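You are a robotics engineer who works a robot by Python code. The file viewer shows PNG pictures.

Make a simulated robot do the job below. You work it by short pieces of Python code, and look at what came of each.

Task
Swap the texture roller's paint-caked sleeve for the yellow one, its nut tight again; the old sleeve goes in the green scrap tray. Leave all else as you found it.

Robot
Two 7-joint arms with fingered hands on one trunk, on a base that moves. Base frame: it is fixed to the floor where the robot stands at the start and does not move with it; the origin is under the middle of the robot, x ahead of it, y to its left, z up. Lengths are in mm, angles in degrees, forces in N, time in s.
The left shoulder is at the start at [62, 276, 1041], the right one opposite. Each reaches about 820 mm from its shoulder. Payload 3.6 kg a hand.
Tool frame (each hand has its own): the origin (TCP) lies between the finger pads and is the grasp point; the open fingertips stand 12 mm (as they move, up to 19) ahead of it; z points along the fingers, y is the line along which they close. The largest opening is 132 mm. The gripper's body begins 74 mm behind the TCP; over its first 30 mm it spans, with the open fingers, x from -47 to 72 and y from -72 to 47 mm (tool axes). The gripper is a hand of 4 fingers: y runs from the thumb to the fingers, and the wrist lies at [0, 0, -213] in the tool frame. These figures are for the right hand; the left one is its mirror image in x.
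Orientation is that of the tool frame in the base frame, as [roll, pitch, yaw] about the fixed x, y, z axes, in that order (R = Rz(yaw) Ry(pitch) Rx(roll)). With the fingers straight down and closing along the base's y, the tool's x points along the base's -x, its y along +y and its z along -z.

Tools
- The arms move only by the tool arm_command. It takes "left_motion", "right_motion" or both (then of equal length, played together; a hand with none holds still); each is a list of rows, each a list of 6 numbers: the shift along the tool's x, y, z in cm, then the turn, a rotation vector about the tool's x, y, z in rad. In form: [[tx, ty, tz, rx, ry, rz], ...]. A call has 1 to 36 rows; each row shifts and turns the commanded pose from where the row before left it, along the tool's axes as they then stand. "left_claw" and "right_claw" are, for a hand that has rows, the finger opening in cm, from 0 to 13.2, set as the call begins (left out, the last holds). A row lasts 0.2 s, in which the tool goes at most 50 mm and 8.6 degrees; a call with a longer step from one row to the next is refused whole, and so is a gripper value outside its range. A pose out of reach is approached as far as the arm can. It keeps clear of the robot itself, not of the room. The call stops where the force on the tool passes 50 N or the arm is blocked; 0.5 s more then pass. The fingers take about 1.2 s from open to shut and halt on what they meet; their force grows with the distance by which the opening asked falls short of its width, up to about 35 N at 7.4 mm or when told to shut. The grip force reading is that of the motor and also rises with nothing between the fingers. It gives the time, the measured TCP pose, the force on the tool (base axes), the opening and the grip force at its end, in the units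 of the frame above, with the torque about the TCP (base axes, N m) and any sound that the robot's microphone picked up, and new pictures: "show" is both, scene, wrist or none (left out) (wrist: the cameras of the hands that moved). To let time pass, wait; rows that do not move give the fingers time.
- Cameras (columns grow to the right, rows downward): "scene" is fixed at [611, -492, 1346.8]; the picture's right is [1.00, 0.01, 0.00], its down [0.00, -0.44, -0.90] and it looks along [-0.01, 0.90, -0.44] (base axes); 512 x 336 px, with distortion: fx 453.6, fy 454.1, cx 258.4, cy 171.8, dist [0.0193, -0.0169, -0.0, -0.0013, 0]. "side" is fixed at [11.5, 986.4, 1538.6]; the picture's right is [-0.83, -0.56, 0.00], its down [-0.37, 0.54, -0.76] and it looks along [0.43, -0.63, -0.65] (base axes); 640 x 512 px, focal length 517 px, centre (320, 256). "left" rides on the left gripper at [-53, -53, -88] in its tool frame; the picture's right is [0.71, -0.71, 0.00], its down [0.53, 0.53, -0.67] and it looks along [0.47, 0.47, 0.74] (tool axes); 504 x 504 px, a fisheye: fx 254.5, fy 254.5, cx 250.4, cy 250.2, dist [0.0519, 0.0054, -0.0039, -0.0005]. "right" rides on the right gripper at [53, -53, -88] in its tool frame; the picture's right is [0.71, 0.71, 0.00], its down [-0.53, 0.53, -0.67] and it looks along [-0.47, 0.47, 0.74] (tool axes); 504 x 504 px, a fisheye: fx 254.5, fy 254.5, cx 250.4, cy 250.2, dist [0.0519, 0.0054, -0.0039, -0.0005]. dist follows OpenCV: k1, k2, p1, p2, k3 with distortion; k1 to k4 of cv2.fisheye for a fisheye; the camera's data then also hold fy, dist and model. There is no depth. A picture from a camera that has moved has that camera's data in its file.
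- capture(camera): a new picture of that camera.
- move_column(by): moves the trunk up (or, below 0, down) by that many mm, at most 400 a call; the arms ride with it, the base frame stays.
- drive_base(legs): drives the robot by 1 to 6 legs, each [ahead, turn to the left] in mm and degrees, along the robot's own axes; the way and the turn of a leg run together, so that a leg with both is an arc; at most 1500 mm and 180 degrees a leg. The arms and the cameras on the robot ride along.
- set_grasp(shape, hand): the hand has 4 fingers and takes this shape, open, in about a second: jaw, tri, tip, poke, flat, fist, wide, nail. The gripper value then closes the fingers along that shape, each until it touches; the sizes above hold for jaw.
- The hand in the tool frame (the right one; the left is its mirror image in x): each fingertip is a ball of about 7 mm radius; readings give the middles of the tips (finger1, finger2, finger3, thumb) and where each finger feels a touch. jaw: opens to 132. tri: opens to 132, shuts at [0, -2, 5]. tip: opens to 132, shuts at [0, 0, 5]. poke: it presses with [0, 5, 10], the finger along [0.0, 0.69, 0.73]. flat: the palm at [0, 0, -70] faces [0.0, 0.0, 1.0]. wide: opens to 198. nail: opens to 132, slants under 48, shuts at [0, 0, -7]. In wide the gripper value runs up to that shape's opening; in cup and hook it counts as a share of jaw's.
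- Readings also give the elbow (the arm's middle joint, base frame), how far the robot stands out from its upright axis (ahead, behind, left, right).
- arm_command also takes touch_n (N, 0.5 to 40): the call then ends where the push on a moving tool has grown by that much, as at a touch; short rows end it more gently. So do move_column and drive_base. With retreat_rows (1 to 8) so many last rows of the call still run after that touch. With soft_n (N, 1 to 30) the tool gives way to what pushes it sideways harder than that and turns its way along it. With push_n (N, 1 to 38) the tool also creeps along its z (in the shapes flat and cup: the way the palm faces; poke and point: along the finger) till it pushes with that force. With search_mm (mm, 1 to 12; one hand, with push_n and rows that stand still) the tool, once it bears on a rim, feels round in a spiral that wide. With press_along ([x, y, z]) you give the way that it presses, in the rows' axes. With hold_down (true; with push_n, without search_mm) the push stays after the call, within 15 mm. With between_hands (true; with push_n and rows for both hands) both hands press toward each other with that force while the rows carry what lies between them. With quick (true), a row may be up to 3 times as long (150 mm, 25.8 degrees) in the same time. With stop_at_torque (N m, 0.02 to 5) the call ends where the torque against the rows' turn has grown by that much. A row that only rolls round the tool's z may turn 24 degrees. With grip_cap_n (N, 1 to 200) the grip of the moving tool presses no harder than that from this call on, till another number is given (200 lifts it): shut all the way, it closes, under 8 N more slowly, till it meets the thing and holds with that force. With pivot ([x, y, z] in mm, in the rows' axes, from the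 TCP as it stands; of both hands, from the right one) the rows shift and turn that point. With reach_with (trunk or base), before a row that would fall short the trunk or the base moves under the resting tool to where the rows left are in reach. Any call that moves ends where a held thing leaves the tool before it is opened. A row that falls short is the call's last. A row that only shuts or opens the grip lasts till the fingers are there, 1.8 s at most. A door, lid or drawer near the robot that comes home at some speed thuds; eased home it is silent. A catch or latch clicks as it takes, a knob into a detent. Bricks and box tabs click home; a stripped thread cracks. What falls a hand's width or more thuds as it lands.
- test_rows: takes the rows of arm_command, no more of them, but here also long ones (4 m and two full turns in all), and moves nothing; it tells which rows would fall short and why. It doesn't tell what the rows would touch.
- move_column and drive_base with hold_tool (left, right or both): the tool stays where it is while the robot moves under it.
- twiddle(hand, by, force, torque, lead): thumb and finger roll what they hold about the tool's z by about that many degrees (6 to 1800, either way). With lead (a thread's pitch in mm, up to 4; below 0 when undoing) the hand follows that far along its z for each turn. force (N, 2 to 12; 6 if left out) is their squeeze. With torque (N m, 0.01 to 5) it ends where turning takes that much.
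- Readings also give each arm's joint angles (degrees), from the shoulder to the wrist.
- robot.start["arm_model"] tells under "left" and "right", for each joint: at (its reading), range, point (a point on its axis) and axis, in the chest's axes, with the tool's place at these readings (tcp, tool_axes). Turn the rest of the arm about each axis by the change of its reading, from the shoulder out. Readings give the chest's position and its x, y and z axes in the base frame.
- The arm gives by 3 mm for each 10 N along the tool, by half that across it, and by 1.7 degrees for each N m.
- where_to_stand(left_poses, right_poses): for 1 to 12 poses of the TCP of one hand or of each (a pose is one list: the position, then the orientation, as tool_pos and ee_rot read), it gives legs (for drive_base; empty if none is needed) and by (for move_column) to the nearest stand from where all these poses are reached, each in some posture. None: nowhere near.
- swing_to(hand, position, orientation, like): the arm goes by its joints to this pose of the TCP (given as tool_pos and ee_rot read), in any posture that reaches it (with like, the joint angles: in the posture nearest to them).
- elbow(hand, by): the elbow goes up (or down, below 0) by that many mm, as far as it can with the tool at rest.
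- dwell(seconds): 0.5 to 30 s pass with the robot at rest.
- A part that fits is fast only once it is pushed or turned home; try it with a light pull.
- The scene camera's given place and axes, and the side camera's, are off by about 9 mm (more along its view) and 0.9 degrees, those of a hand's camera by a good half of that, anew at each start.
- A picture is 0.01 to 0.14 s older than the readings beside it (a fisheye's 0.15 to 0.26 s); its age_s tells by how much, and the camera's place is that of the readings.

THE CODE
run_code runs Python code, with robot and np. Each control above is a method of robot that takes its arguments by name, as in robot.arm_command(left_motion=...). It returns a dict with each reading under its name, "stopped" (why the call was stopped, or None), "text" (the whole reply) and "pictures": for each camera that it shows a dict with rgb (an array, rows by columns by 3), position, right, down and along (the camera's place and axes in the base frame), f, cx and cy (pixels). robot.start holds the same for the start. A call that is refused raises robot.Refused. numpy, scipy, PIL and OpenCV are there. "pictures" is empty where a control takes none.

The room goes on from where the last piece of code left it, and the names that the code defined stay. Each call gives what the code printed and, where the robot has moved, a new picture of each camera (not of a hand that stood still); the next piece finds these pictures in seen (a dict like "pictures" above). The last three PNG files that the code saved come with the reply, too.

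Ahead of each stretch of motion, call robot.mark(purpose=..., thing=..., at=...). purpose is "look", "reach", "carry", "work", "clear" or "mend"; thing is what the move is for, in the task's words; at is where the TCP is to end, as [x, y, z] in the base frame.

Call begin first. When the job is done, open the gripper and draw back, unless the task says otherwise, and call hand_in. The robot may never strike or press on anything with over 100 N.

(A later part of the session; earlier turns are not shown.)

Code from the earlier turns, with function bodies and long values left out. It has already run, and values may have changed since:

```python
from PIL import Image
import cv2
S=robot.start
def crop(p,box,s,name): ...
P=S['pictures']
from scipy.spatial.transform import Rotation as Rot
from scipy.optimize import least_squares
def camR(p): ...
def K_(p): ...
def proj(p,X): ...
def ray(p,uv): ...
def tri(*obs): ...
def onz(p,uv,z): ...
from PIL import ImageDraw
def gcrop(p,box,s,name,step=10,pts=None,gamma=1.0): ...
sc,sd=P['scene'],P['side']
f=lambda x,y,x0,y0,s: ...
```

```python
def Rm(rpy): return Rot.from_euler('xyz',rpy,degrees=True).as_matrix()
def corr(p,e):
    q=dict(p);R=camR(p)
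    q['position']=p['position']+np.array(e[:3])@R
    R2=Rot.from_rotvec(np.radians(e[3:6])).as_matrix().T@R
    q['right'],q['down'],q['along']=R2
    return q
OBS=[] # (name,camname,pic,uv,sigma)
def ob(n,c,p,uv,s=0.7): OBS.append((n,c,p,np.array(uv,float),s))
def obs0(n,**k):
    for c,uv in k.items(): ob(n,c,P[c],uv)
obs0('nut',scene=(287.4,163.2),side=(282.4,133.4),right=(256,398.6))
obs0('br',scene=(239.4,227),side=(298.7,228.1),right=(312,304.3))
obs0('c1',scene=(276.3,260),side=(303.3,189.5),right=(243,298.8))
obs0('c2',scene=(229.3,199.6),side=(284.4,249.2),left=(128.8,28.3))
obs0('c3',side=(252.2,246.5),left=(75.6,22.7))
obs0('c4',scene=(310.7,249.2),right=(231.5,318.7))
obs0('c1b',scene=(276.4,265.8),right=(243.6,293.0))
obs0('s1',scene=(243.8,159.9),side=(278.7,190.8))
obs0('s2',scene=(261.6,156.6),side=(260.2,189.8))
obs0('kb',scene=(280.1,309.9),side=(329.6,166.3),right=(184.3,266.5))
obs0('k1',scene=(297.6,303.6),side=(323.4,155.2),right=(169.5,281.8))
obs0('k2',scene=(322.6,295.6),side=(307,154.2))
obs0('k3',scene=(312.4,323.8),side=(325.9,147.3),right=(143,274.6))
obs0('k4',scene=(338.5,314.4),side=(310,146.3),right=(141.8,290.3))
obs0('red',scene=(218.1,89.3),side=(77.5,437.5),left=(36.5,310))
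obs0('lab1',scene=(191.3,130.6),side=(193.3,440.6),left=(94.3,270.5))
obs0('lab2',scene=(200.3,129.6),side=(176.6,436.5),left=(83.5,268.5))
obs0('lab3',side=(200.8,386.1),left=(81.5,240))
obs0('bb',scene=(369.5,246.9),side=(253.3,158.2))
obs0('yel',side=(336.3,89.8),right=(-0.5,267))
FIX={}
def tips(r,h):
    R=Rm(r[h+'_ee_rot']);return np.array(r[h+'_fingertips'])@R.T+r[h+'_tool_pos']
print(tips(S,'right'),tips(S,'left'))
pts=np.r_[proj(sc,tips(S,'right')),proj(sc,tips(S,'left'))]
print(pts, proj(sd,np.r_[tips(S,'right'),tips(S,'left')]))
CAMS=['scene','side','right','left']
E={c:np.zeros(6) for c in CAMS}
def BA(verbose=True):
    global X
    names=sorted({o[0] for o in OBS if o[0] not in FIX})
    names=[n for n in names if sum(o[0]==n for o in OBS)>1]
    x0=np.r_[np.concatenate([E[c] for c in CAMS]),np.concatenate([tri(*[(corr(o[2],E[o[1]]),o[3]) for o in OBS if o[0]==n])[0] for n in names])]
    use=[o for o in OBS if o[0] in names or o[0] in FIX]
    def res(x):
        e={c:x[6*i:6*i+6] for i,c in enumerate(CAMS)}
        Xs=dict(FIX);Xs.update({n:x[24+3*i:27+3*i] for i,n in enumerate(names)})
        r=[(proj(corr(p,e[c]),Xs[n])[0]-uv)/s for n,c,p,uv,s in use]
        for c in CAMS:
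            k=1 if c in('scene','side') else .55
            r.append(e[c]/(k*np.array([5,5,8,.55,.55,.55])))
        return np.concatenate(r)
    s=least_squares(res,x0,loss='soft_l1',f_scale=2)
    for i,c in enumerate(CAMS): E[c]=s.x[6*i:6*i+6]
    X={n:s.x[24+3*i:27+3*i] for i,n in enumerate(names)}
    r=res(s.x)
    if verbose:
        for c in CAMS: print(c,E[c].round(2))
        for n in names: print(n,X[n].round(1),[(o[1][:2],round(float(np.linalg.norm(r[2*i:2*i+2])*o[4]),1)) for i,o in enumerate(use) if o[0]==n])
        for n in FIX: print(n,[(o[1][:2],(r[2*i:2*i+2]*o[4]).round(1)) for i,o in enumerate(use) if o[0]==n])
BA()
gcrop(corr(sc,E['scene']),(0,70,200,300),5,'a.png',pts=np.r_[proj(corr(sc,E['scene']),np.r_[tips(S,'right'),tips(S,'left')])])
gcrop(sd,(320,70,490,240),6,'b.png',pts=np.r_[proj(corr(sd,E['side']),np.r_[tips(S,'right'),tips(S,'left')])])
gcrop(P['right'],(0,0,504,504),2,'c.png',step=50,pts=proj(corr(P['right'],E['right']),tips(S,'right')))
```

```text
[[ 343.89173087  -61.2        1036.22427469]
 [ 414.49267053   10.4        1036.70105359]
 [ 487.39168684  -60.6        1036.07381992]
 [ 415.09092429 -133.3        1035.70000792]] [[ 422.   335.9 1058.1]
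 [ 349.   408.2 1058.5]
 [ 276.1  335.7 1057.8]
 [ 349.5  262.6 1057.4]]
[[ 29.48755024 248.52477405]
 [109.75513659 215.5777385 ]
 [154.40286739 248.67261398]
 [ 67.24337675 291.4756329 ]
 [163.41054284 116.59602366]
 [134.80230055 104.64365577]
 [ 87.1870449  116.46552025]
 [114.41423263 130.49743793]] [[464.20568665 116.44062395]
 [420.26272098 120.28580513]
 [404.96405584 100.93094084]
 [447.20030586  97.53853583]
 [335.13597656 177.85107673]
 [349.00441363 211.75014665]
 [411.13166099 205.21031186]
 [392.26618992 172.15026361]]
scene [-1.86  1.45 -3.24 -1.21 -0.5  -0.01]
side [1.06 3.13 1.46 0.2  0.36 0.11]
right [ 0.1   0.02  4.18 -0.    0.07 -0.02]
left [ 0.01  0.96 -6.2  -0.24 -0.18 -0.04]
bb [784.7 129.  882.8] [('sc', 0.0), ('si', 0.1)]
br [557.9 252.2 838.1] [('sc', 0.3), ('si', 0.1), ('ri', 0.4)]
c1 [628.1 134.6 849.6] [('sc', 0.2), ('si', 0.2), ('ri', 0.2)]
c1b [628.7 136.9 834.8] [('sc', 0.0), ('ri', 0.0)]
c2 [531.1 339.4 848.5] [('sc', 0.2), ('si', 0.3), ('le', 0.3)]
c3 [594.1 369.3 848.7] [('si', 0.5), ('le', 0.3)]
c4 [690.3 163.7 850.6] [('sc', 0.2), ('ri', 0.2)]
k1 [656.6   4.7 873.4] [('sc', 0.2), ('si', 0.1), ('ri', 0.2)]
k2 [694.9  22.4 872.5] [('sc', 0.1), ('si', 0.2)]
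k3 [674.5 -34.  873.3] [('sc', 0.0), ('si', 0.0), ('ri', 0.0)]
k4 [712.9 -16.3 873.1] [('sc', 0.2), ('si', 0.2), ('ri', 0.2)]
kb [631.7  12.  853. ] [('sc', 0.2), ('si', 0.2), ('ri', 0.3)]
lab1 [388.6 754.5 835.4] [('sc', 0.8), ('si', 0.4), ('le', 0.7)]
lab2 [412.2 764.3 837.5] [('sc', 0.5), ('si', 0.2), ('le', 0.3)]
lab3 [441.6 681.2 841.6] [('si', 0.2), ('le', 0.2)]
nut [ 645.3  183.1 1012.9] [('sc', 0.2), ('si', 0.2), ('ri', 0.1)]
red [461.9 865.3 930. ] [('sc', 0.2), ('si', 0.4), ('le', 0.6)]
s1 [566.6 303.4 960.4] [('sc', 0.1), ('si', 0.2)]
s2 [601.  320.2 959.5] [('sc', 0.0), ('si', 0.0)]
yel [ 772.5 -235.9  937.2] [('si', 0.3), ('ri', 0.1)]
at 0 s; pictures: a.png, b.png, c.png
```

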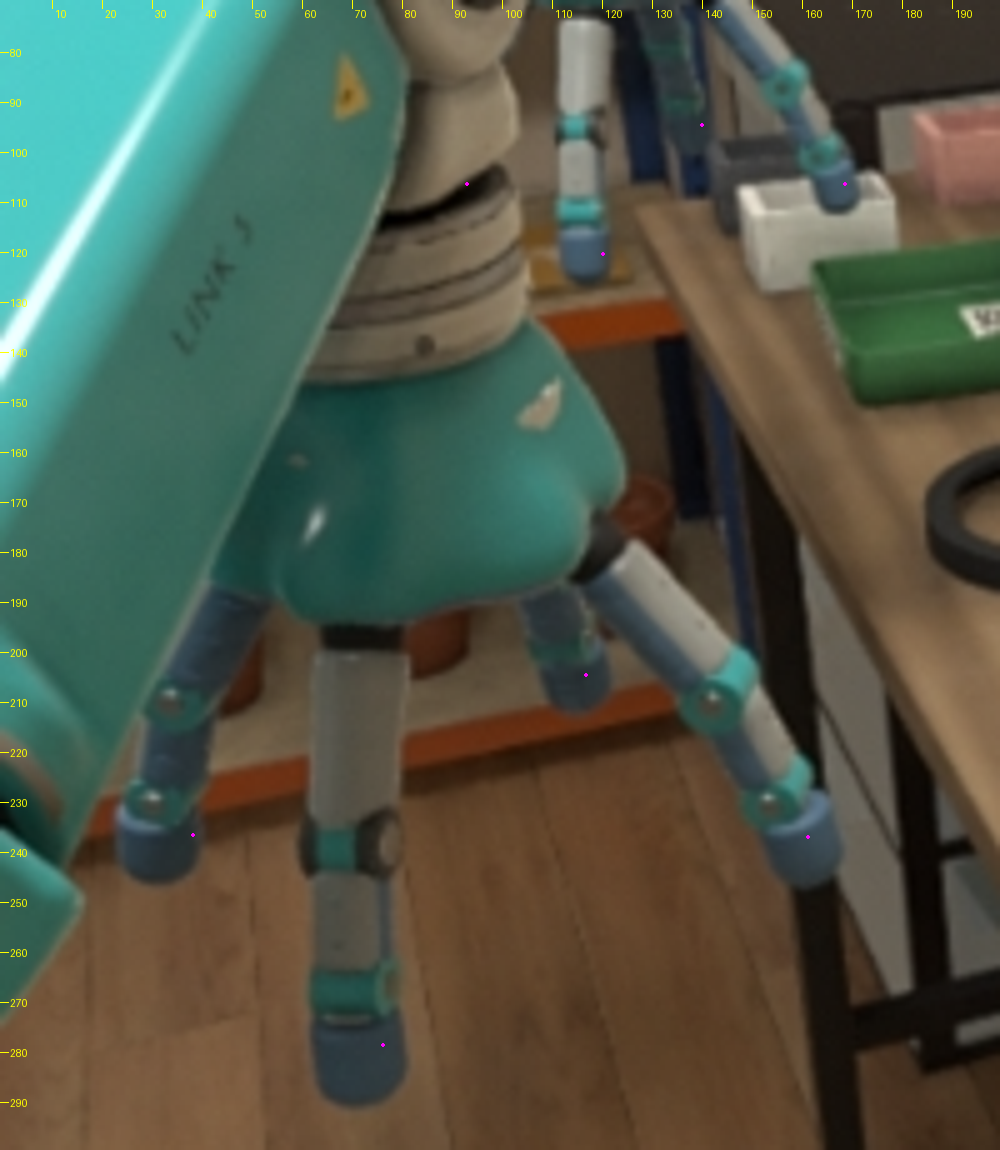

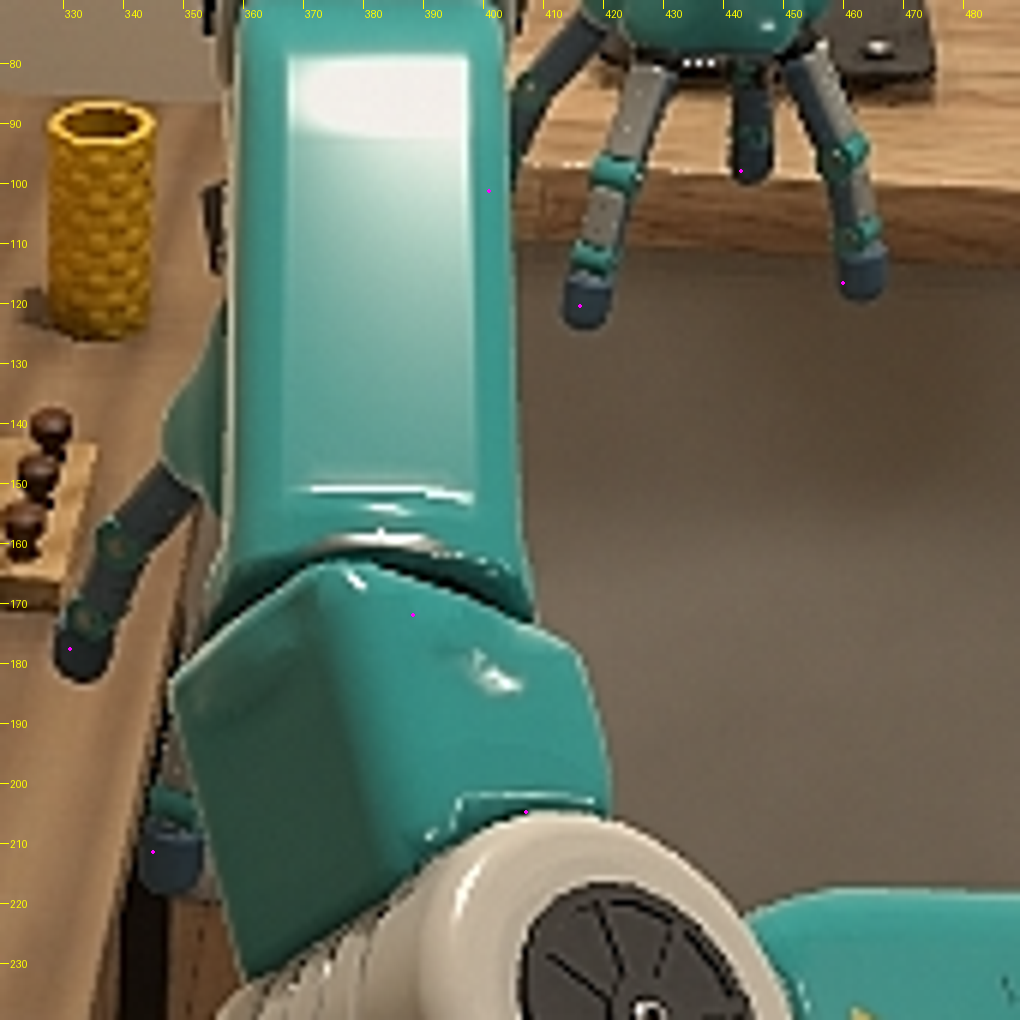

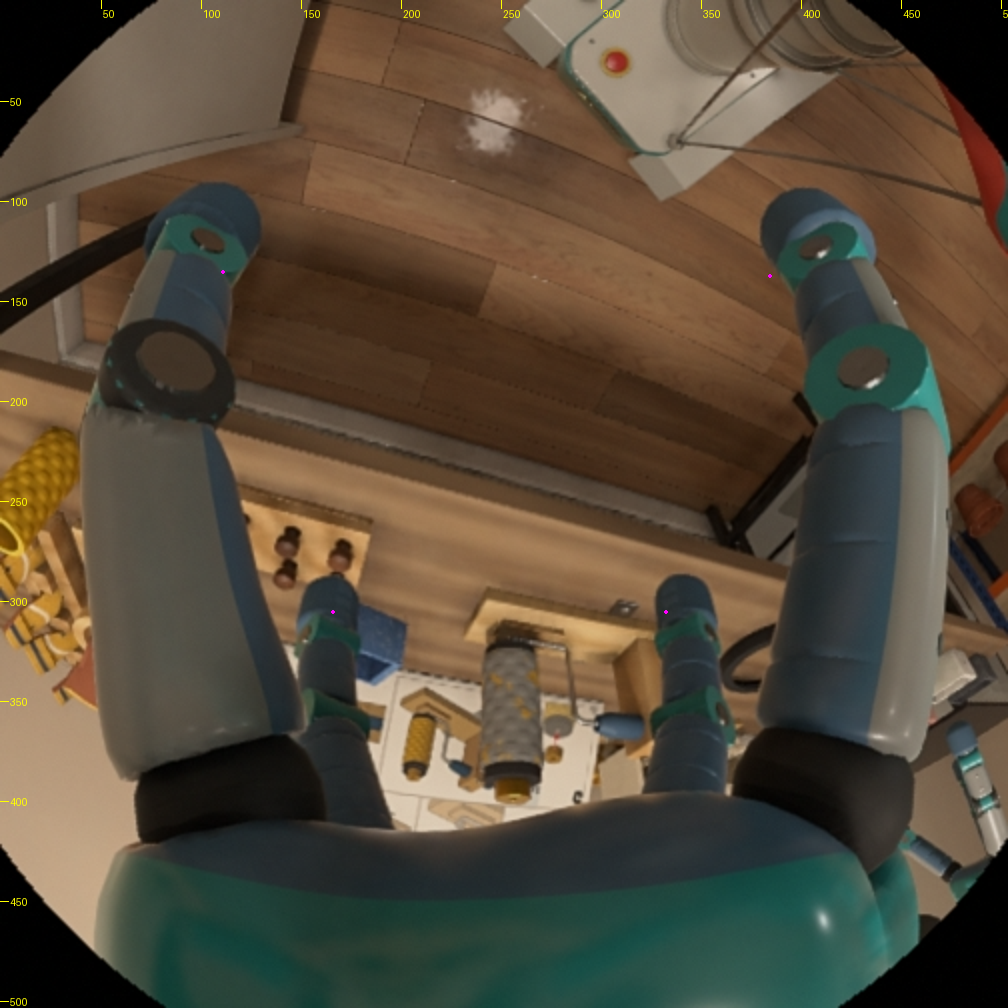

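```python
def vtips(r,h):
    t=np.array(r[h+'_fingertips'],float)
    rad=t.copy();rad[:,2]=0;rad/=np.linalg.norm(rad,axis=1)[:,None]
    t=t+3.7*rad+[0,0,-2]
    return t@Rm(r[h+'_ee_rot']).T+r[h+'_tool_pos']
vr,vl=vtips(S,'right'),vtips(S,'left')
for i in range(4): FIX['r%d'%i]=vr[i];FIX['l%d'%i]=vl[i]
for n,c,uv in [('r0','scene',(31,238.2)),('r1','scene',(114.7,205.2)),('r2','scene',(160.4,239)),('r3','scene',(71.3,281.7)),('l0','scene',(166.5,107.3)),('l3','scene',(116.3,121)),
   ('r0','side',(463,114.6)),('r1','side',(417.2,120.3)),('r3','side',(444.6,96.5)),('l0','side',(333.2,178.3)),('l1','side',(348,213.5))]:
    ob(n,c,P[c],uv,1.2)
BA()
a=X['c2']-X['c1'];th=np.arctan2(-a[0],a[1]);print('bench heading',np.degrees(th))
U=np.array([np.cos(th),np.sin(th),0]);V=np.array([-np.sin(th),np.cos(th),0])
uv=lambda p:np.round([p@U,p@V,p[2]],1)
for n in X: print(n,uv(X[n]))
sdc=corr(sd,E['side']);scc=corr(sc,E['scene'])
zt=X['c1b'][2]
print('edge',[uv(onz(sdc,q,zt)) for q in [(328,272),(304,395),(286,478),(350,160)]],[uv(onz(scc,q,zt)) for q in [(127,111),(177,199),(248,333)]])
print('tray',[uv(onz(sdc,q,zt+38)) for q in [(193.5,358.5),(269.5,372),(238,460),(151,440)]],[uv(onz(scc,q,zt+38)) for q in [(161.5,122),(204,116.5),(216.5,134),(169.5,140)]])
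print('ring',[uv(onz(sdc,q,zt+15)) for q in [(219.5,302),(298,298),(262,271.5),(256,327)]])
print('yel',uv(onz(sdc,(336,121.5),zt)))
```

```text
scene [-0.34 -0.7  -3.54 -1.15 -0.26  0.11]
side [-3.62  0.45  0.71  0.17  0.29  0.53]
right [-0.92  2.66  5.41 -0.24  0.    0.08]
left [-3.37  1.03 -9.14 -0.2  -0.55 -0.05]
bb [789.2 129.7 885.3] [('sc', 0.0), ('si', 0.0)]
br [562.7 254.5 840.3] [('sc', 0.3), ('si', 0.0), ('ri', 0.3)]
c1 [632.5 136.5 851.6] [('sc', 0.2), ('si', 0.3), ('ri', 0.3)]
c1b [633.2 138.9 836.7] [('sc', 0.1), ('ri', 0.1)]
c2 [536.6 341.  850.8] [('sc', 0.2), ('si', 0.3), ('le', 0.3)]
c3 [600.2 370.7 850.9] [('si', 0.5), ('le', 0.3)]
c4 [695.  165.7 852.6] [('sc', 0.1), ('ri', 0.2)]
k1 [660.5   6.3 875.3] [('sc', 0.2), ('si', 0.1), ('ri', 0.2)]
k2 [698.9  23.9 874.4] [('sc', 0.1), ('si', 0.2)]
k3 [678.3 -32.5 875.1] [('sc', 0.0), ('si', 0.1), ('ri', 0.0)]
k4 [716.7 -14.9 875. ] [('sc', 0.2), ('si', 0.2), ('ri', 0.2)]
kb [635.6  13.8 854.8] [('sc', 0.3), ('si', 0.3), ('ri', 0.4)]
lab1 [395.8 757.3 838.5] [('sc', 0.7), ('si', 0.3), ('le', 0.7)]
lab2 [419.4 767.  840.7] [('sc', 0.5), ('si', 0.1), ('le', 0.3)]
lab3 [448.5 683.8 844.7] [('si', 0.2), ('le', 0.3)]
nut [ 649.6  184.5 1015.3] [('sc', 0.3), ('si', 0.2), ('ri', 0.3)]
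red [469.3 867.4 933.7] [('sc', 0.2), ('si', 0.4), ('le', 0.6)]
s1 [571.6 305.  962.9] [('sc', 0.0), ('si', 0.0)]
s2 [606.1 321.6 962.1] [('sc', 0.1), ('si', 0.1)]
yel [ 775.1 -234.8  938.8] [('si', 0.3), ('ri', 0.2)]
r0 [('sc', array([ 0.2, -0.2])), ('si', array([0.5, 1.6]))]
l0 [('sc', array([ 1.1, -0.2])), ('si', array([-1.1, -1. ]))]
r1 [('sc', array([-0.6, -1.2])), ('si', array([0.1, 0.3]))]
l1 [('si', array([-0.9, -0.7]))]
r2 [('sc', array([ 0.7, -0.9]))]
l2 []
r3 [('sc', array([-0.4,  0.8])), ('si', array([0.6, 0.1]))]
l3 [('sc', array([0.1, 0.9]))]
bench heading 25.141411661630933
bb [ 769.5 -217.9  885.3]
br [617.6  -8.7 840.3]
c1 [ 630.6 -145.2  851.6]
c1b [ 632.2 -143.3  836.7]
c2 [630.6  80.8 850.8]
c3 [700.8  80.6 850.9]
c4 [ 699.6 -145.3  852.6]
k1 [ 600.6 -274.9  875.3]
k2 [ 642.9 -275.3  874.4]
k3 [ 600.2 -317.6  875.1]
k4 [ 642.5 -318.   875. ]
kb [ 581.3 -257.6  854.8]
lab1 [680.  517.4 838.5]
lab2 [705.5 516.1 840.7]
lab3 [696.6 428.4 844.7]
nut [ 666.4 -108.9 1015.3]
red [793.4 585.9 933.7]
s1 [647.   33.3 962.9]
s2 [685.3  33.6 962.1]
yel [ 601.9 -541.9  938.8]
edge [array([533.9, 121.7, 836.7]), array([532. , 415.3, 836.7]), array([533.7, 552.3, 836.7]), array([ 536.3, -327.7,  836.7])] [array([539. , 784.2, 836.7]), array([535.4, 154.6, 836.7]), array([ 526.8, -262. ,  836.7])]
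tray [array([714. , 399.1, 874.7]), array([587.4, 407.2, 874.7]), array([597.4, 555.5, 874.7]), array([725.5, 544.7, 874.7])] [array([598.1, 535.9, 874.7]), array([724.3, 527.5, 874.7]), array([712. , 383.3, 874.7]), array([585.3, 396.6, 874.7])]
ring [array([719.6, 249. , 851.7]), array([577.3, 217.8, 851.7]), array([661. , 155.4, 851.7]), array([637.6, 299.2, 851.7])]
yel [ 601.7 -548.9  836.7]
at 0 s; pictures: none, as the robot has not moved
```

```python
def W(u,v,z): return u*U+v*V+np.array([0,0,z])
TH=np.degrees(th)
def pose(u,v,z,y=0): return [float(a) for a in W(u,v,z).round(1)]+[180,0,float((180+TH+y+180)%360-180)]
Lp=[pose(666,-109,1000),pose(666,-109,1120),pose(585,115,860),pose(655,470,920)]
Rp=[pose(666,-109,1015),pose(666,-109,1120),pose(580,-200,850),pose(602,-543,918)]
r=robot.where_to_stand(left_poses=Lp,right_poses=Rp);print(r.get('text'))
print(proj(sdc,sc['position']),proj(P['right'],sc['position']),proj(P['left'],sc['position']))
print('poster',[uv(onz(scc,q,837)) for q in [(303,189),(441,312)]])
print('counter',[uv(onz(sdc,q,0)) for q in [(420,300),(500,306)]])
print('base',[onz(sdc,q,60) for q in [(403,462),(416,436),(500,500)]])
```

```text
legs: [[0.0, 11.3], [382.4, 0.0], [0.0, -11.3]]
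by: 300.0
[[447.75068391 -86.48012486]] [[-201.61355094  330.41471041]] [[322.86767605 180.19210803]]
poster [array([809.8,  76.2, 837. ]), array([ 812.6, -347.7,  837. ])]
counter [array([ 251.5, -676.3,    0. ]), array([ -73.6, -688.8,    0. ])]
base [array([244.2, 203.5,  60. ]), array([249. , 104.2,  60. ]), array([-35.7, 153.6,  60. ])]
at 0 s; pictures: scene, side
```

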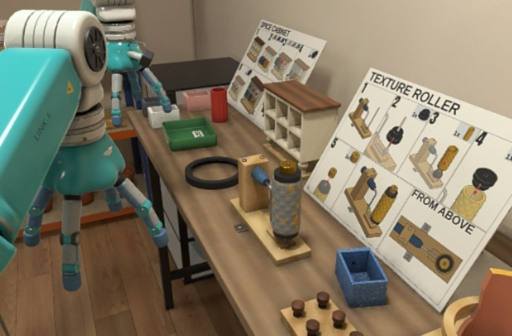

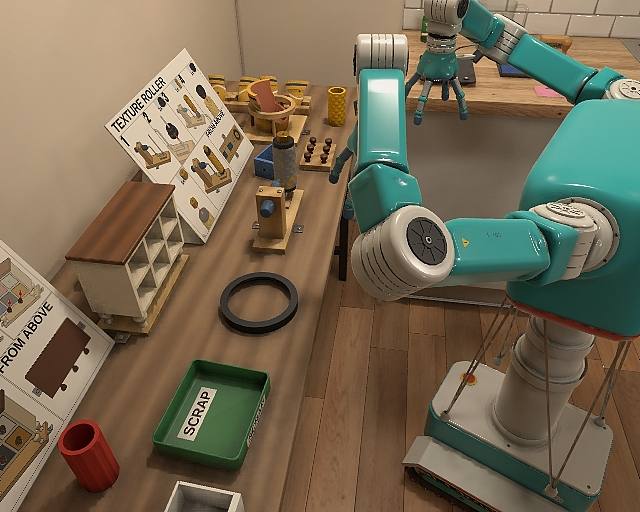

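```python
AM=S['arm_model']
def fk(h,q):
    m=AM[h];R=np.eye(3);t=np.zeros(3);pts=[]
    for i in range(7):
        a=np.array(m['axis'][i]);a=a/np.linalg.norm(a);p=np.array(m['point'][i])
        pts.append(R@p+t)
        Ri=Rot.from_rotvec(a*np.radians(q[i]-m['at'][i])).as_matrix()
        t=R@(p-Ri@p)+t;R=R@Ri
    return R@np.array(m['tcp'])+t,R@np.array(m['tool_axes']).T,pts
def ik(h,pos,Rt,cp,cR,q0):
    pc=cR.T@(np.array(pos)-cp);Rc=cR.T@Rt;rg=np.array(AM[h]['range'])
    mid=rg.mean(1);half=(rg[:,1]-rg[:,0])/2
    def res(q):
        p,R,_=fk(h,q)
        return np.r_[p-pc,300*Rot.from_matrix(R@Rc.T).as_rotvec(),2*((q-mid)/half)**3,0.005*(q-q0)]
    s=least_squares(res,np.clip(q0,rg[:,0]+1,rg[:,1]-1),bounds=(rg[:,0],rg[:,1]))
    return s.x.round(0),round(float(np.linalg.norm(res(s.x)[:6])),1),uv(cR@fk(h,s.x)[2][3]+cp)
for (uu,vv,up) in [(230,-51,250),(260,-58,250)]:
    Rz=Rot.from_euler('z',TH,degrees=True).as_matrix()
    cR=Rz@np.array(S['chest axes']).T;cp=W(uu,vv,0)+Rz@np.array(S['chest position'])+[0,0,up]
    print(uu,vv,up)
    for h,L in (('left',Lp),('right',Rp)):
        for p in L: print(h,uv(np.array(p[:3])),*ik(h,p[:3],Rm(p[3:]),cp,cR,np.array(AM[h]['at'])))
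```

```text
230 -51 250
left [ 666. -109. 1000.] [100.  13. -92.  76. -82.  72.  -8.] 0.0 [ 598.   158.7 1299.6]
left [ 666. -109. 1120.] [114.  19. -90.  78. -68.  77. -11.] 0.0 [ 585.6  164.1 1385.7]
left [585. 115. 860.] [  69.   46.  -93.  113. -117.   68.   -2.] 0.0 [ 549.8  376.3 1192.4]
left [655.1 470.  920. ] [ 52.  85. -72.  90. -89.  61. -72.] 0.0 [ 405.1  518.6 1270.8]
right [ 666. -109. 1015.] [ 94.  34. -88.  98.  91. -75.  -8.] 0.0 [ 600.2 -381.  1301.9]
right [ 666. -109. 1120.] [106.  39. -85.  99. 104. -80. -10.] 0.0 [ 588.5 -384.6 1375.5]
right [ 580. -200.  850.] [ 65.  42. -89. 111.  60. -72.  -2.] 0.0 [ 545.9 -468.  1166.8]
right [ 602. -543.  918.] [ 40.  90. -63. 106.  84. -60. -62.] 0.0 [ 369.  -634.  1276.3]
260 -58 250
left [ 666. -109. 1000.] [101.  15. -93.  85. -84.  71.  -1.] 0.0 [ 630.   162.8 1305.7]
left [ 666. -109. 1120.] [115.  21. -89.  87. -69.  76.  -5.] 0.0 [ 615.5  169.6 1393.2]
left [585. 115. 860.] [  66.   47.  -93.  119. -121.   70.    2.] 0.0 [ 570.6  380.9 1186.3]
left [655.1 470.  920. ] [ 47.  89. -69.  96. -90.  59. -72.] 0.0 [ 411.1  520.4 1280.5]
right [ 666. -109. 1015.] [ 95.  34. -89. 104.  90. -74.  -1.] 0.0 [ 630.5 -385.4 1306. ]
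right [ 666. -109. 1120.] [107.  39. -85. 105. 104. -79.  -4.] 0.0 [ 617.4 -390.3 1380.7]
right [ 580. -200.  850.] [ 64.  41. -91. 116.  57. -73.   4.] 0.0 [ 575.5 -471.8 1162.3]
right [ 602. -543.  918.] [ 35.  94. -61. 112.  82. -58. -58.] 0.0 [ 381.2 -645.3 1287.5]
at 0 s; pictures: none, as the robot has not moved
```

```python
LAST={}
def rep(r,hs=('left','right')):
    LAST.update({k:v for k,v in r.items() if k!='pictures'})
    print('t',r['time_s'],'stopped:',r['stopped'])
    for h in hs:
        print(h,'uvz',uv(np.array(r[h+'_tool_pos'])),'pos',r[h+'_tool_pos'],'rot',r[h+'_ee_rot'],'F',r[h+'_force'],'M',r[h+'_moment'],'w',r[h+'_grip_width'],'gf',r[h+'_finger_force'],'q',r[h+'_joint angles'])
    known=('time_s','left_','right_','trunk travel','robot x','stands out','chest')
    ex=[l for l in r['text'].split('\n') if not l.startswith(known) or 'touch' in l]
    if ex: print('\n'.join(ex))
robot.mark(purpose='reach',thing="the texture roller's nut",at=[float(a) for a in W(645,-112,1291).round(0)])
r=robot.move_column(by=250);rep(r)
r=robot.drive_base(legs=[[238,25.2]]);rep(r);print(r['text'])
```

```text
t 3.6 stopped: None
left uvz [ 458.2  154.7 1312.9] pos [349.1, 334.7, 1312.9] rot [179.9, 0.1, 179.9] F [0.1, -0.2, 0.3] M [0.0, 0.01, 0.02] w 131.9 gf 0.0 q [89.3, 83.1, -46.8, 110.8, -61.0, 115.1, -32.7]
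right uvz [ 349.9 -231.7 1290.1] pos [415.2, -61.1, 1290.1] rot [180.0, -0.2, -179.9] F [-0.8, 0.6, 1.1] M [-0.02, -0.03, -0.02] w 131.8 gf 0.2 q [99.2, 31.7, -50.3, 86.1, 102.3, -115.2, -9.8]
t 5.9 stopped: None
left uvz [ 574.   273.2 1312.1] pos [403.5, 491.2, 1312.1] rot [180.0, 0.0, -154.8] F [-0.1, -0.4, -0.3] M [0.0, -0.01, 0.01] w 131.9 gf 0.1 q [89.3, 83.0, -46.8, 110.7, -60.9, 115.2, -32.7]
right uvz [ 640.7 -123.2 1289.2] pos [632.3, 160.7, 1289.2] rot [-179.9, -0.2, -154.7] F [0.3, -0.5, 0.0] M [0.0, 0.02, 0.02] w 131.8 gf 0.1 q [99.2, 31.8, -50.3, 86.1, 102.3, -115.2, -9.9]
time_s: 5.9
left_tool_pos: [403.5, 491.2, 1312.1]
left_ee_rot: [180.0, 0.0, -154.8]
left_force: [-0.1, -0.4, -0.3]
left_moment: [0.0, -0.01, 0.01]
left_grip_width: 131.9
left_finger_force: 0.1
left_shape: jaw
left_fingertips: [[-72.8, 0.5, 4.8], [0.2, 72.8, 4.4], [73.1, 0.3, 5.1], [-0.3, -72.8, 5.5]]
left_joint angles: [89.3, 83.0, -46.8, 110.7, -60.9, 115.2, -32.7]
left_elbow: [170.1, 604.4, 1393.4]
right_tool_pos: [632.3, 160.7, 1289.2]
right_ee_rot: [-179.9, -0.2, -154.7]
right_force: [0.3, -0.5, 0.0]
right_moment: [0.0, 0.02, 0.02]
right_grip_width: 131.8
right_finger_force: 0.1
right_shape: jaw
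right_fingertips: [[71.2, -0.1, 4.8], [0.6, 71.5, 4.2], [-72.3, 0.5, 4.7], [0.0, -72.2, 5.2]]
right_joint angles: [99.2, 31.8, -50.3, 86.1, 102.3, -115.2, -9.9]
right_elbow: [674.6, -91.6, 1377.3]
trunk travel left (down, up): [-550.0, 126.0]
robot x, y, heading: [229.7, 35.3, 25.5]
stands out: [494.0, 261.0, 603.0, 380.0]
chest position: [232.3, 39.8, 1272.9]
chest axes: [[0.9044, 0.4268, -0.0047], [-0.4268, 0.9044, -0.0001], [0.0042, 0.0021, 1.0]]
at 6 s; pictures: scene, right, left, side
```

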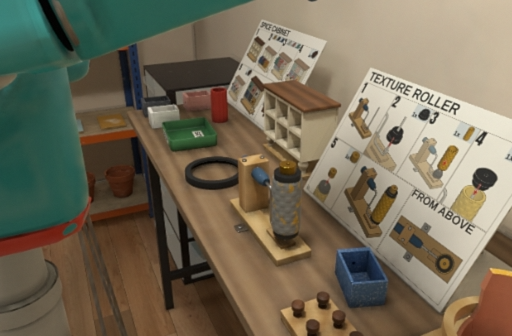

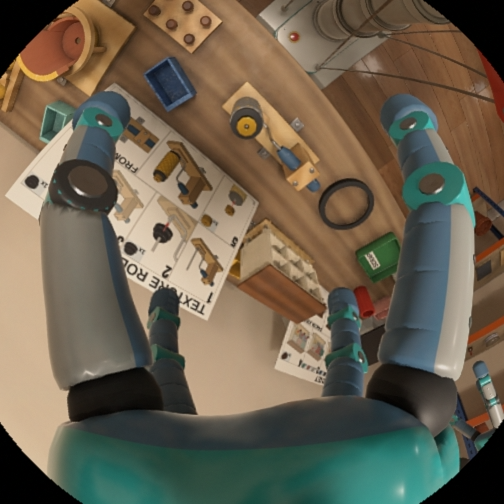

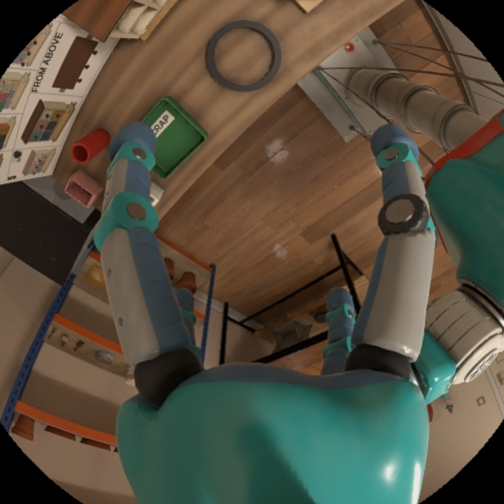

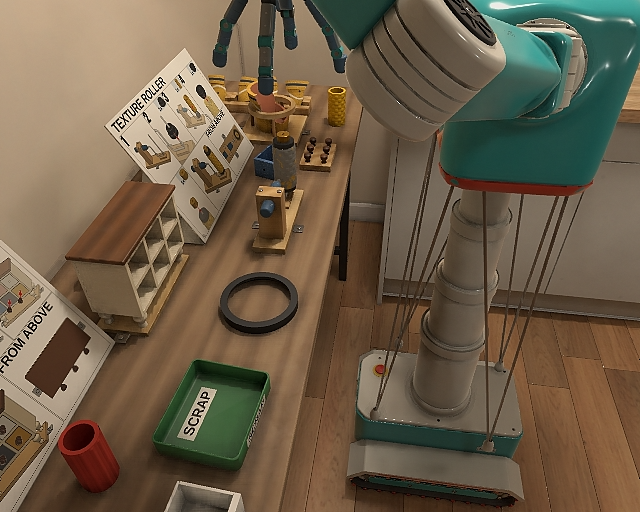

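```python
P1=dict(seen)
pr=P1['right'];prc=corr(pr,E['right'])
gcrop(pr,(210,70,330,200),8,'a.png',pts=proj(prc,[X[n] for n in ['nut','br','c1','c2','c3','c4','s1','s2']]))
gcrop(pr,(130,0,240,120),8,'b.png',pts=proj(prc,[X[n] for n in ['kb','k1','k2','k3','k4','bb']]))
im=Image.fromarray(pr['rgb']).crop((90,100,270,330)).rotate(200,Image.BICUBIC,expand=True);im.resize((im.width*4,im.height*4),Image.BICUBIC).save('c.png')
```

```text
at 6 s; pictures: a.png, b.png, c.png
```

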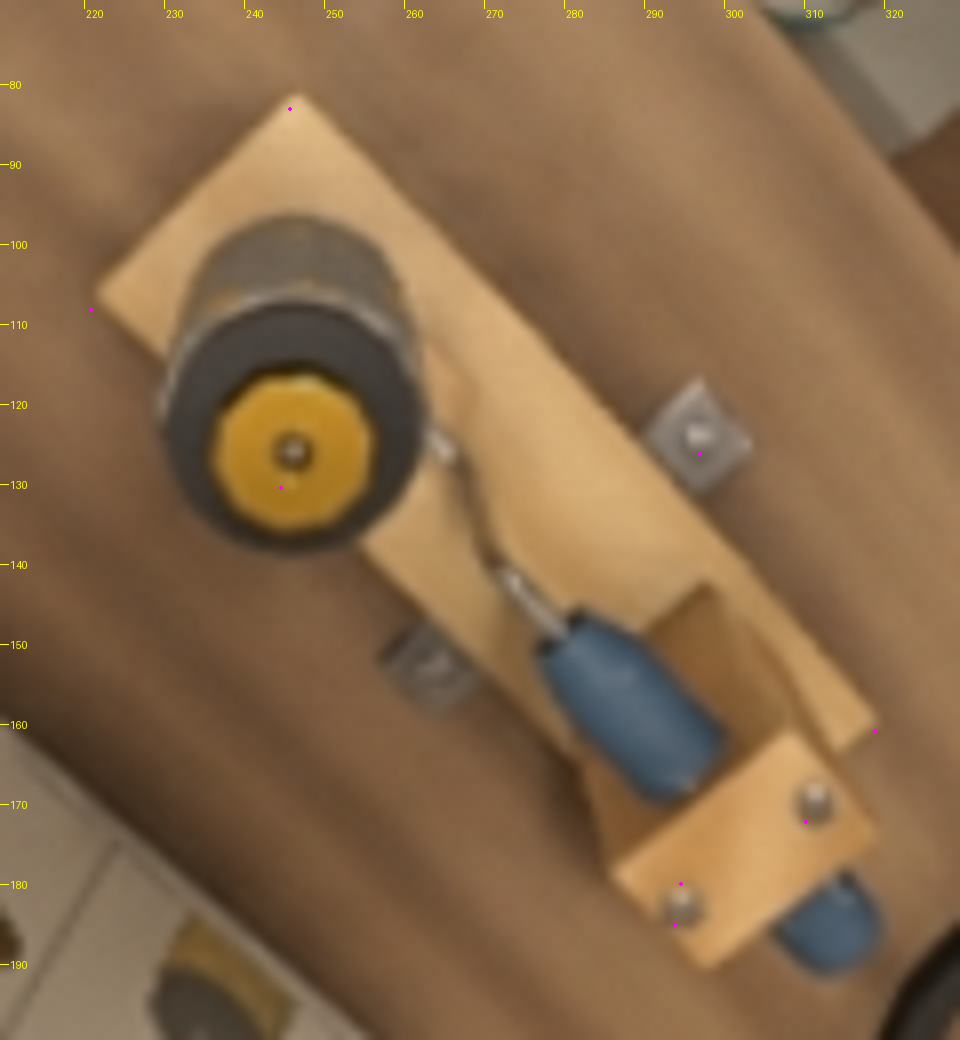

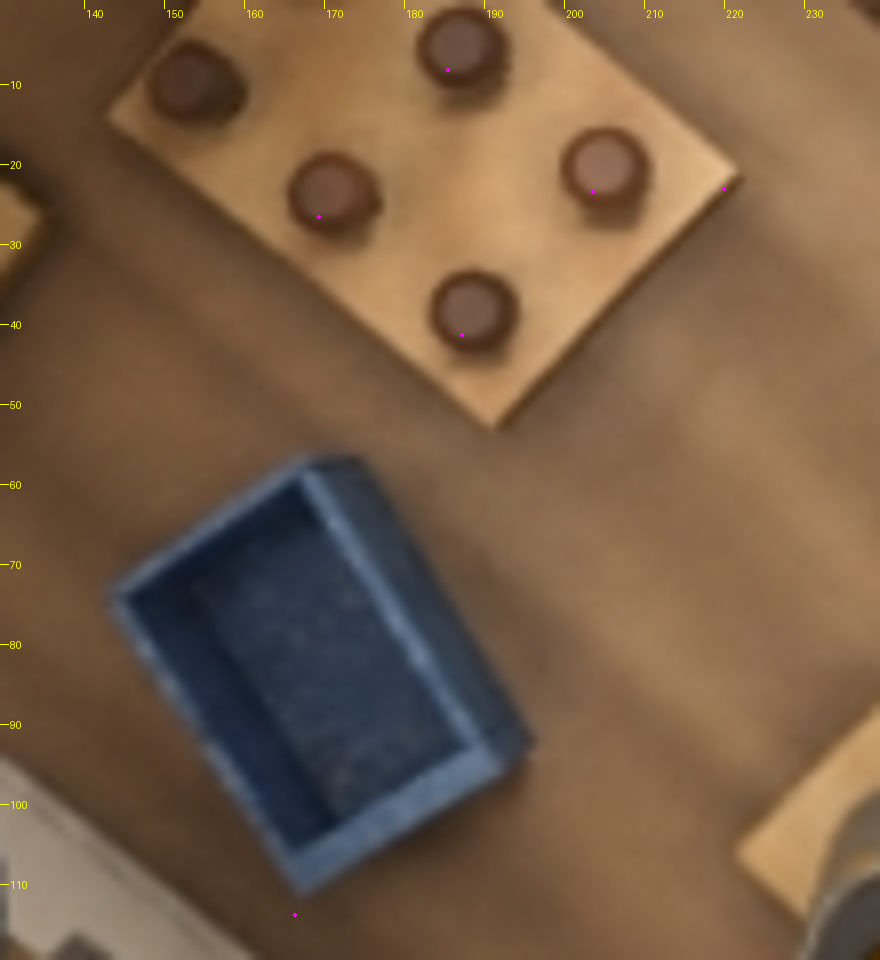

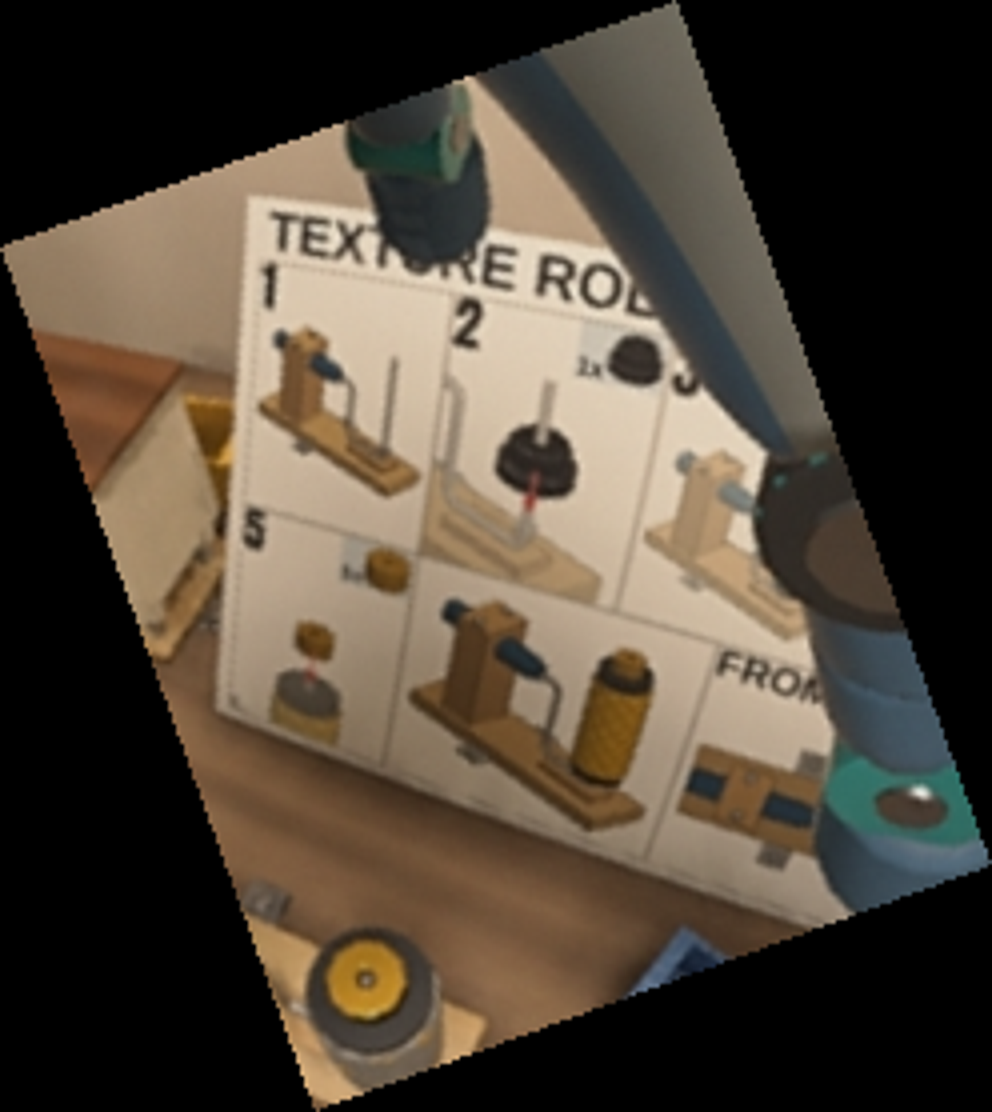

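```python
for n,q in dict(nut=(246,125.9),br=(296.9,123.9),c1=(246.6,80.8),c4=(221.2,106.2),c2=(319.3,159.8),s1=(311.4,170),s2=(294.6,182.7),kb=(221.8,20.6),k1=(204.8,20.2),k2=(188.3,38.2),k3=(186.8,5.4),k4=(170.3,23.5),bb=(167.1,111.3)).items(): ob(n,'right',pr,q,0.5)
BA()
def circ(c,r,n=36): 
    a=np.linspace(0,2*np.pi,n,endpoint=False);return np.array(c)+np.c_[r*np.cos(a),r*np.sin(a),0*a]
N=X['nut'];print(uv(N))
def model(N,L): return np.concatenate([circ([N[0],N[1],N[2]-dz],r) for dz,r in L])
L=[(0,13),(15,13),(15,22),(27,22),(27,24),(127,24)]
scc=corr(sc,E['scene']);sdc=corr(sd,E['side'])
gcrop(sc,(260,150,315,255),10,'a.png',pts=proj(scc,model(N,L)))
gcrop(P['right'],(225,305,290,410),10,'b.png',pts=proj(corr(P['right'],E['right']),model(N,L)))
gcrop(pr,(220,90,280,145),14,'c.png',pts=proj(corr(pr,E['right']),model(N,L)))
```

```text
scene [-3.57  0.21 -0.33 -1.08 -0.07  0.02]
side [-3.38  0.63  7.33  0.31  0.3   0.82]
right [-3.15  3.52  8.23 -0.33  0.11  0.02]
left [ -3.42   0.3  -10.28  -0.15  -0.64   0.02]
bb [787.2 128.2 887.6] [('sc', 0.2), ('si', 0.2), ('ri', 0.1)]
br [563.7 251.7 842.2] [('sc', 0.5), ('si', 0.4), ('ri', 0.4), ('ri', 0.4)]
c1 [632.1 135.  853.9] [('sc', 0.1), ('si', 0.2), ('ri', 0.1), ('ri', 0.1)]
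c1b [632.6 136.7 839.6] [('sc', 0.0), ('ri', 0.0)]
c2 [537.4 339.5 852.7] [('sc', 0.0), ('si', 0.2), ('le', 0.3), ('ri', 0.3)]
c3 [600.1 368.7 853.6] [('si', 0.5), ('le', 0.3)]
c4 [694.7 164.3 854.6] [('sc', 0.3), ('ri', 0.3), ('ri', 0.2)]
k1 [659.2   5.3 877.7] [('sc', 0.3), ('si', 0.1), ('ri', 0.5), ('ri', 0.1)]
k2 [697.4  22.7 876.8] [('sc', 0.0), ('si', 0.2), ('ri', 0.1)]
k3 [676.9 -32.8 877.3] [('sc', 0.2), ('si', 0.1), ('ri', 0.3), ('ri', 0.0)]
k4 [715.1 -15.6 877.3] [('sc', 0.1), ('si', 0.2), ('ri', 0.1), ('ri', 0.1)]
kb [634.5  13.4 857.1] [('sc', 0.1), ('si', 0.3), ('ri', 0.6), ('ri', 0.4)]
lab1 [398.1 753.5 840.5] [('sc', 0.7), ('si', 0.3), ('le', 0.6)]
lab2 [421.6 763.  842.7] [('sc', 0.5), ('si', 0.1), ('le', 0.3)]
lab3 [450.3 680.2 846.8] [('si', 0.2), ('le', 0.3)]
nut [ 648.2  181.  1016.3] [('sc', 0.6), ('si', 0.4), ('ri', 0.3), ('ri', 0.3)]
red [471.2 862.6 935.3] [('sc', 0.2), ('si', 0.4), ('le', 0.6)]
s1 [571.4 302.6 964.1] [('sc', 0.1), ('si', 0.1), ('ri', 0.0)]
s2 [606.  318.5 963.3] [('sc', 0.3), ('si', 0.2), ('ri', 0.1)]
yel [ 769.5 -230.7  941.9] [('si', 0.0), ('ri', 0.0)]
r0 [('sc', array([-0.4, -0.2])), ('si', array([0.4, 1.3]))]
l0 [('sc', array([ 1. , -0.5])), ('si', array([-1.6, -0.4]))]
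r1 [('sc', array([-0.6, -1.2])), ('si', array([-0.2,  0.3]))]
l1 [('si', array([-1.1, -0. ]))]
r2 [('sc', array([ 1.2, -0.8]))]
l2 []
r3 [('sc', array([-0.5,  1.2])), ('si', array([ 0.3, -0.2]))]
l3 [('sc', array([-0.2,  0.5]))]
[ 663.6 -111.5 1016.3]
at 6 s; pictures: a.png, b.png, c.png
```

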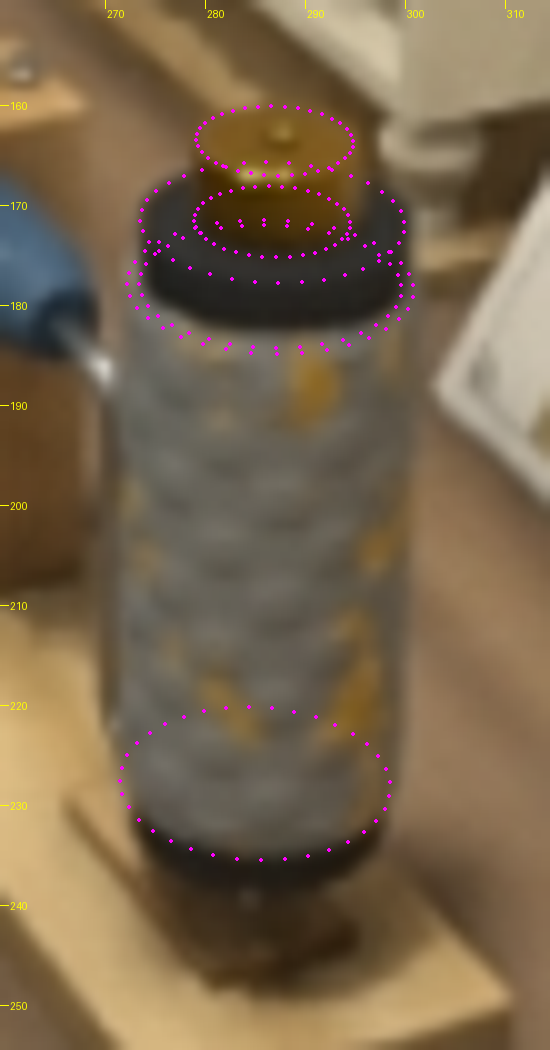

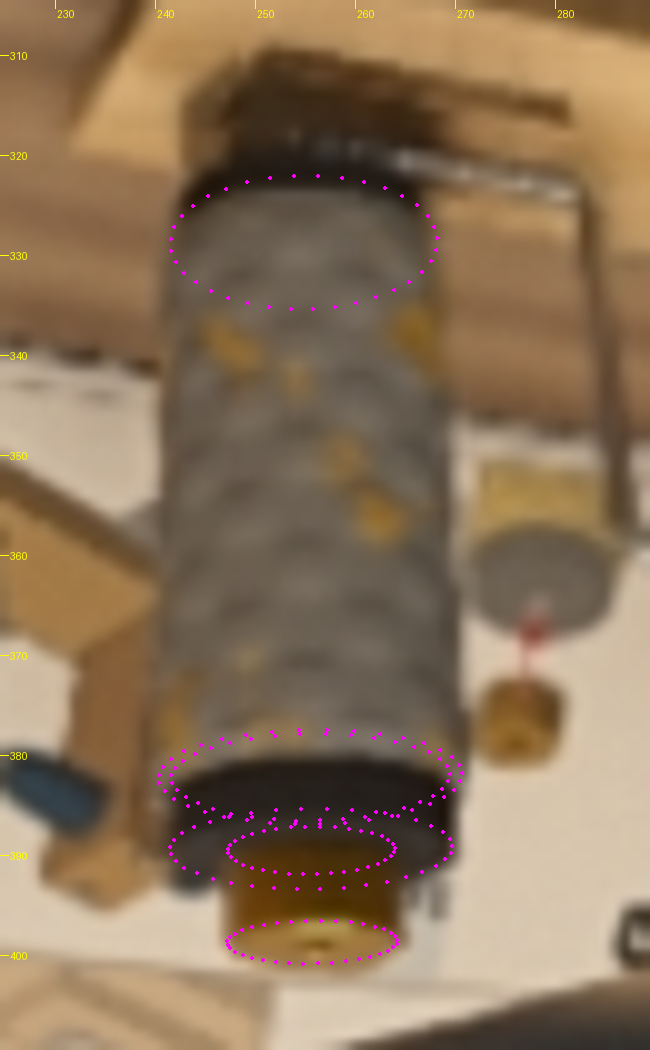

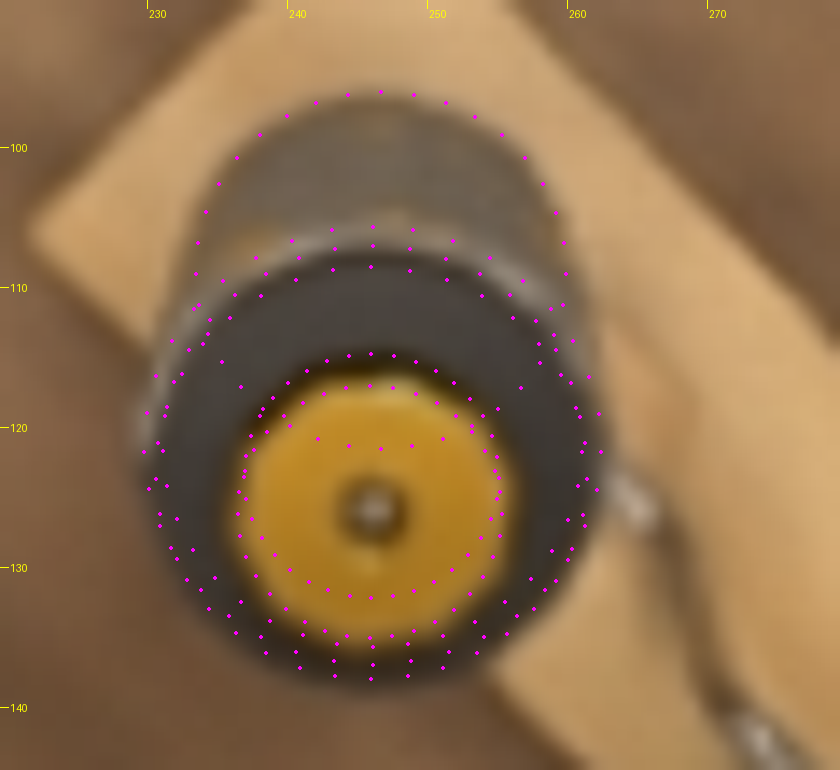

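```python
from scipy.spatial.transform import Slerp
def cur(h): return np.array(LAST[h+'_tool_pos'],float),Rm(LAST[h+'_ee_rot'])
def Rdown(y=0): return Rm([180,0,180+TH+y])
def path(p0,pts,rad=40):
    pts=[np.array(p0,float)]+[np.array(p,float) for p in pts];out=[pts[0]]
    for i in range(1,len(pts)-1):
        a,b,c=pts[i-1:i+2];r1=min(rad,.5*np.linalg.norm(b-a));r2=min(rad,.5*np.linalg.norm(c-b))
        A=b+(a-b)/np.linalg.norm(a-b)*r1;C=b+(c-b)/np.linalg.norm(c-b)*r2
        for t in np.linspace(0,1,12): out.append((1-t)**2*A+2*t*(1-t)*b+t*t*C)
    out.append(pts[-1]);out=np.array(out)
    s=np.r_[0,np.cumsum(np.linalg.norm(np.diff(out,axis=0),axis=1))]
    return out,s
def rows(h,pts,R1=None,step=40,n=None,rad=40,ease=True,turn=(0,1)):
    p0,R0=cur(h)
    if R1 is None: R1=R0
    pts=np.atleast_2d(pts);o,s=path(p0,pts,rad)
    ang=np.degrees(Rot.from_matrix(R0.T@R1).magnitude())/(turn[1]-turn[0])
    k=1.3 if ease else 1
    if n is None: n=int(max(1,np.ceil(k*s[-1]/step),np.ceil(k*ang/7.5)))
    t=np.linspace(0,1,n+1)
    if ease and n>2:
        tm=(t[1:]+t[:-1])/2;w=np.minimum(1,np.minimum(tm,1-tm)/.22);t=np.r_[0,np.cumsum(w)]/w.sum()
    sl=Slerp([0,1],Rot.from_matrix([R0,R1]))
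    out=[];p,R=p0,R0
    for ti in t[1:]:
        q=np.array([np.interp(ti*s[-1],s,o[:,j]) for j in range(3)])
        Rn=sl(np.clip((ti-turn[0])/(turn[1]-turn[0]),0,1)).as_matrix()
        out.append([float(a) for a in np.r_[R.T@(q-p)/10,Rot.from_matrix(R.T@Rn).as_rotvec()]]);p,R=q,Rn
    return out
def go(h,pts,R1=None,step=40,n=None,rad=40,ease=True,turn=(0,1),claw=None,still=0,**kw):
    m=rows(h,pts,R1,step,n,rad,ease,turn)+[[0]*6]*still
    kw[h+'_motion']=m
    if claw is not None: kw[h+'_claw']=claw/10
    r=robot.arm_command(**kw);rep(r,(h,));return r
def mk(p,t,at): robot.mark(purpose=p,thing=t,at=[float(a) for a in np.round(at,0)])
mk('reach',"the roller's nut",N+[0,0,-2])
r=robot.set_grasp(shape='tip',hand='right');rep(r,('right',));print(r['right_fingertips'])
r=go('right',[N+[0,0,55]],Rdown(0),claw=55);print(r['right_fingertips'])
```

```text
t 6.8 stopped: None
right uvz [ 640.9 -123.2 1289.2] pos [632.5, 160.8, 1289.2] rot [-179.9, -0.2, -154.7] F [0.5, 0.1, -1.0] M [0.0, 0.01, -0.02] w 131.9 gf 0.1 q [99.2, 31.8, -50.3, 86.1, 102.3, -115.2, -9.9]
[[91.9, -0.2, -5.7], [0.6, 71.5, 4.2], [-92.0, 1.2, -5.5], [0.0, -72.2, 5.2]]
t 9.5 stopped: None
right uvz [ 662.3 -111.1 1073.2] pos [646.8, 180.8, 1073.2] rot [-179.9, -0.2, -154.7] F [0.1, 0.5, 0.9] M [0.05, 0.0, 0.02] w 55.4 gf 0.1 q [85.4, 30.7, -72.8, 93.0, 89.5, -89.4, -11.3]
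right joints allow a turn about the tool's z of: [180.0, -160.0]
[[92.5, 0.0, -5.7], [-0.2, 33.6, 5.0], [-92.2, 0.1, -5.9], [-0.4, -35.2, 4.4]]
at 10 s; pictures: scene, right, side
```

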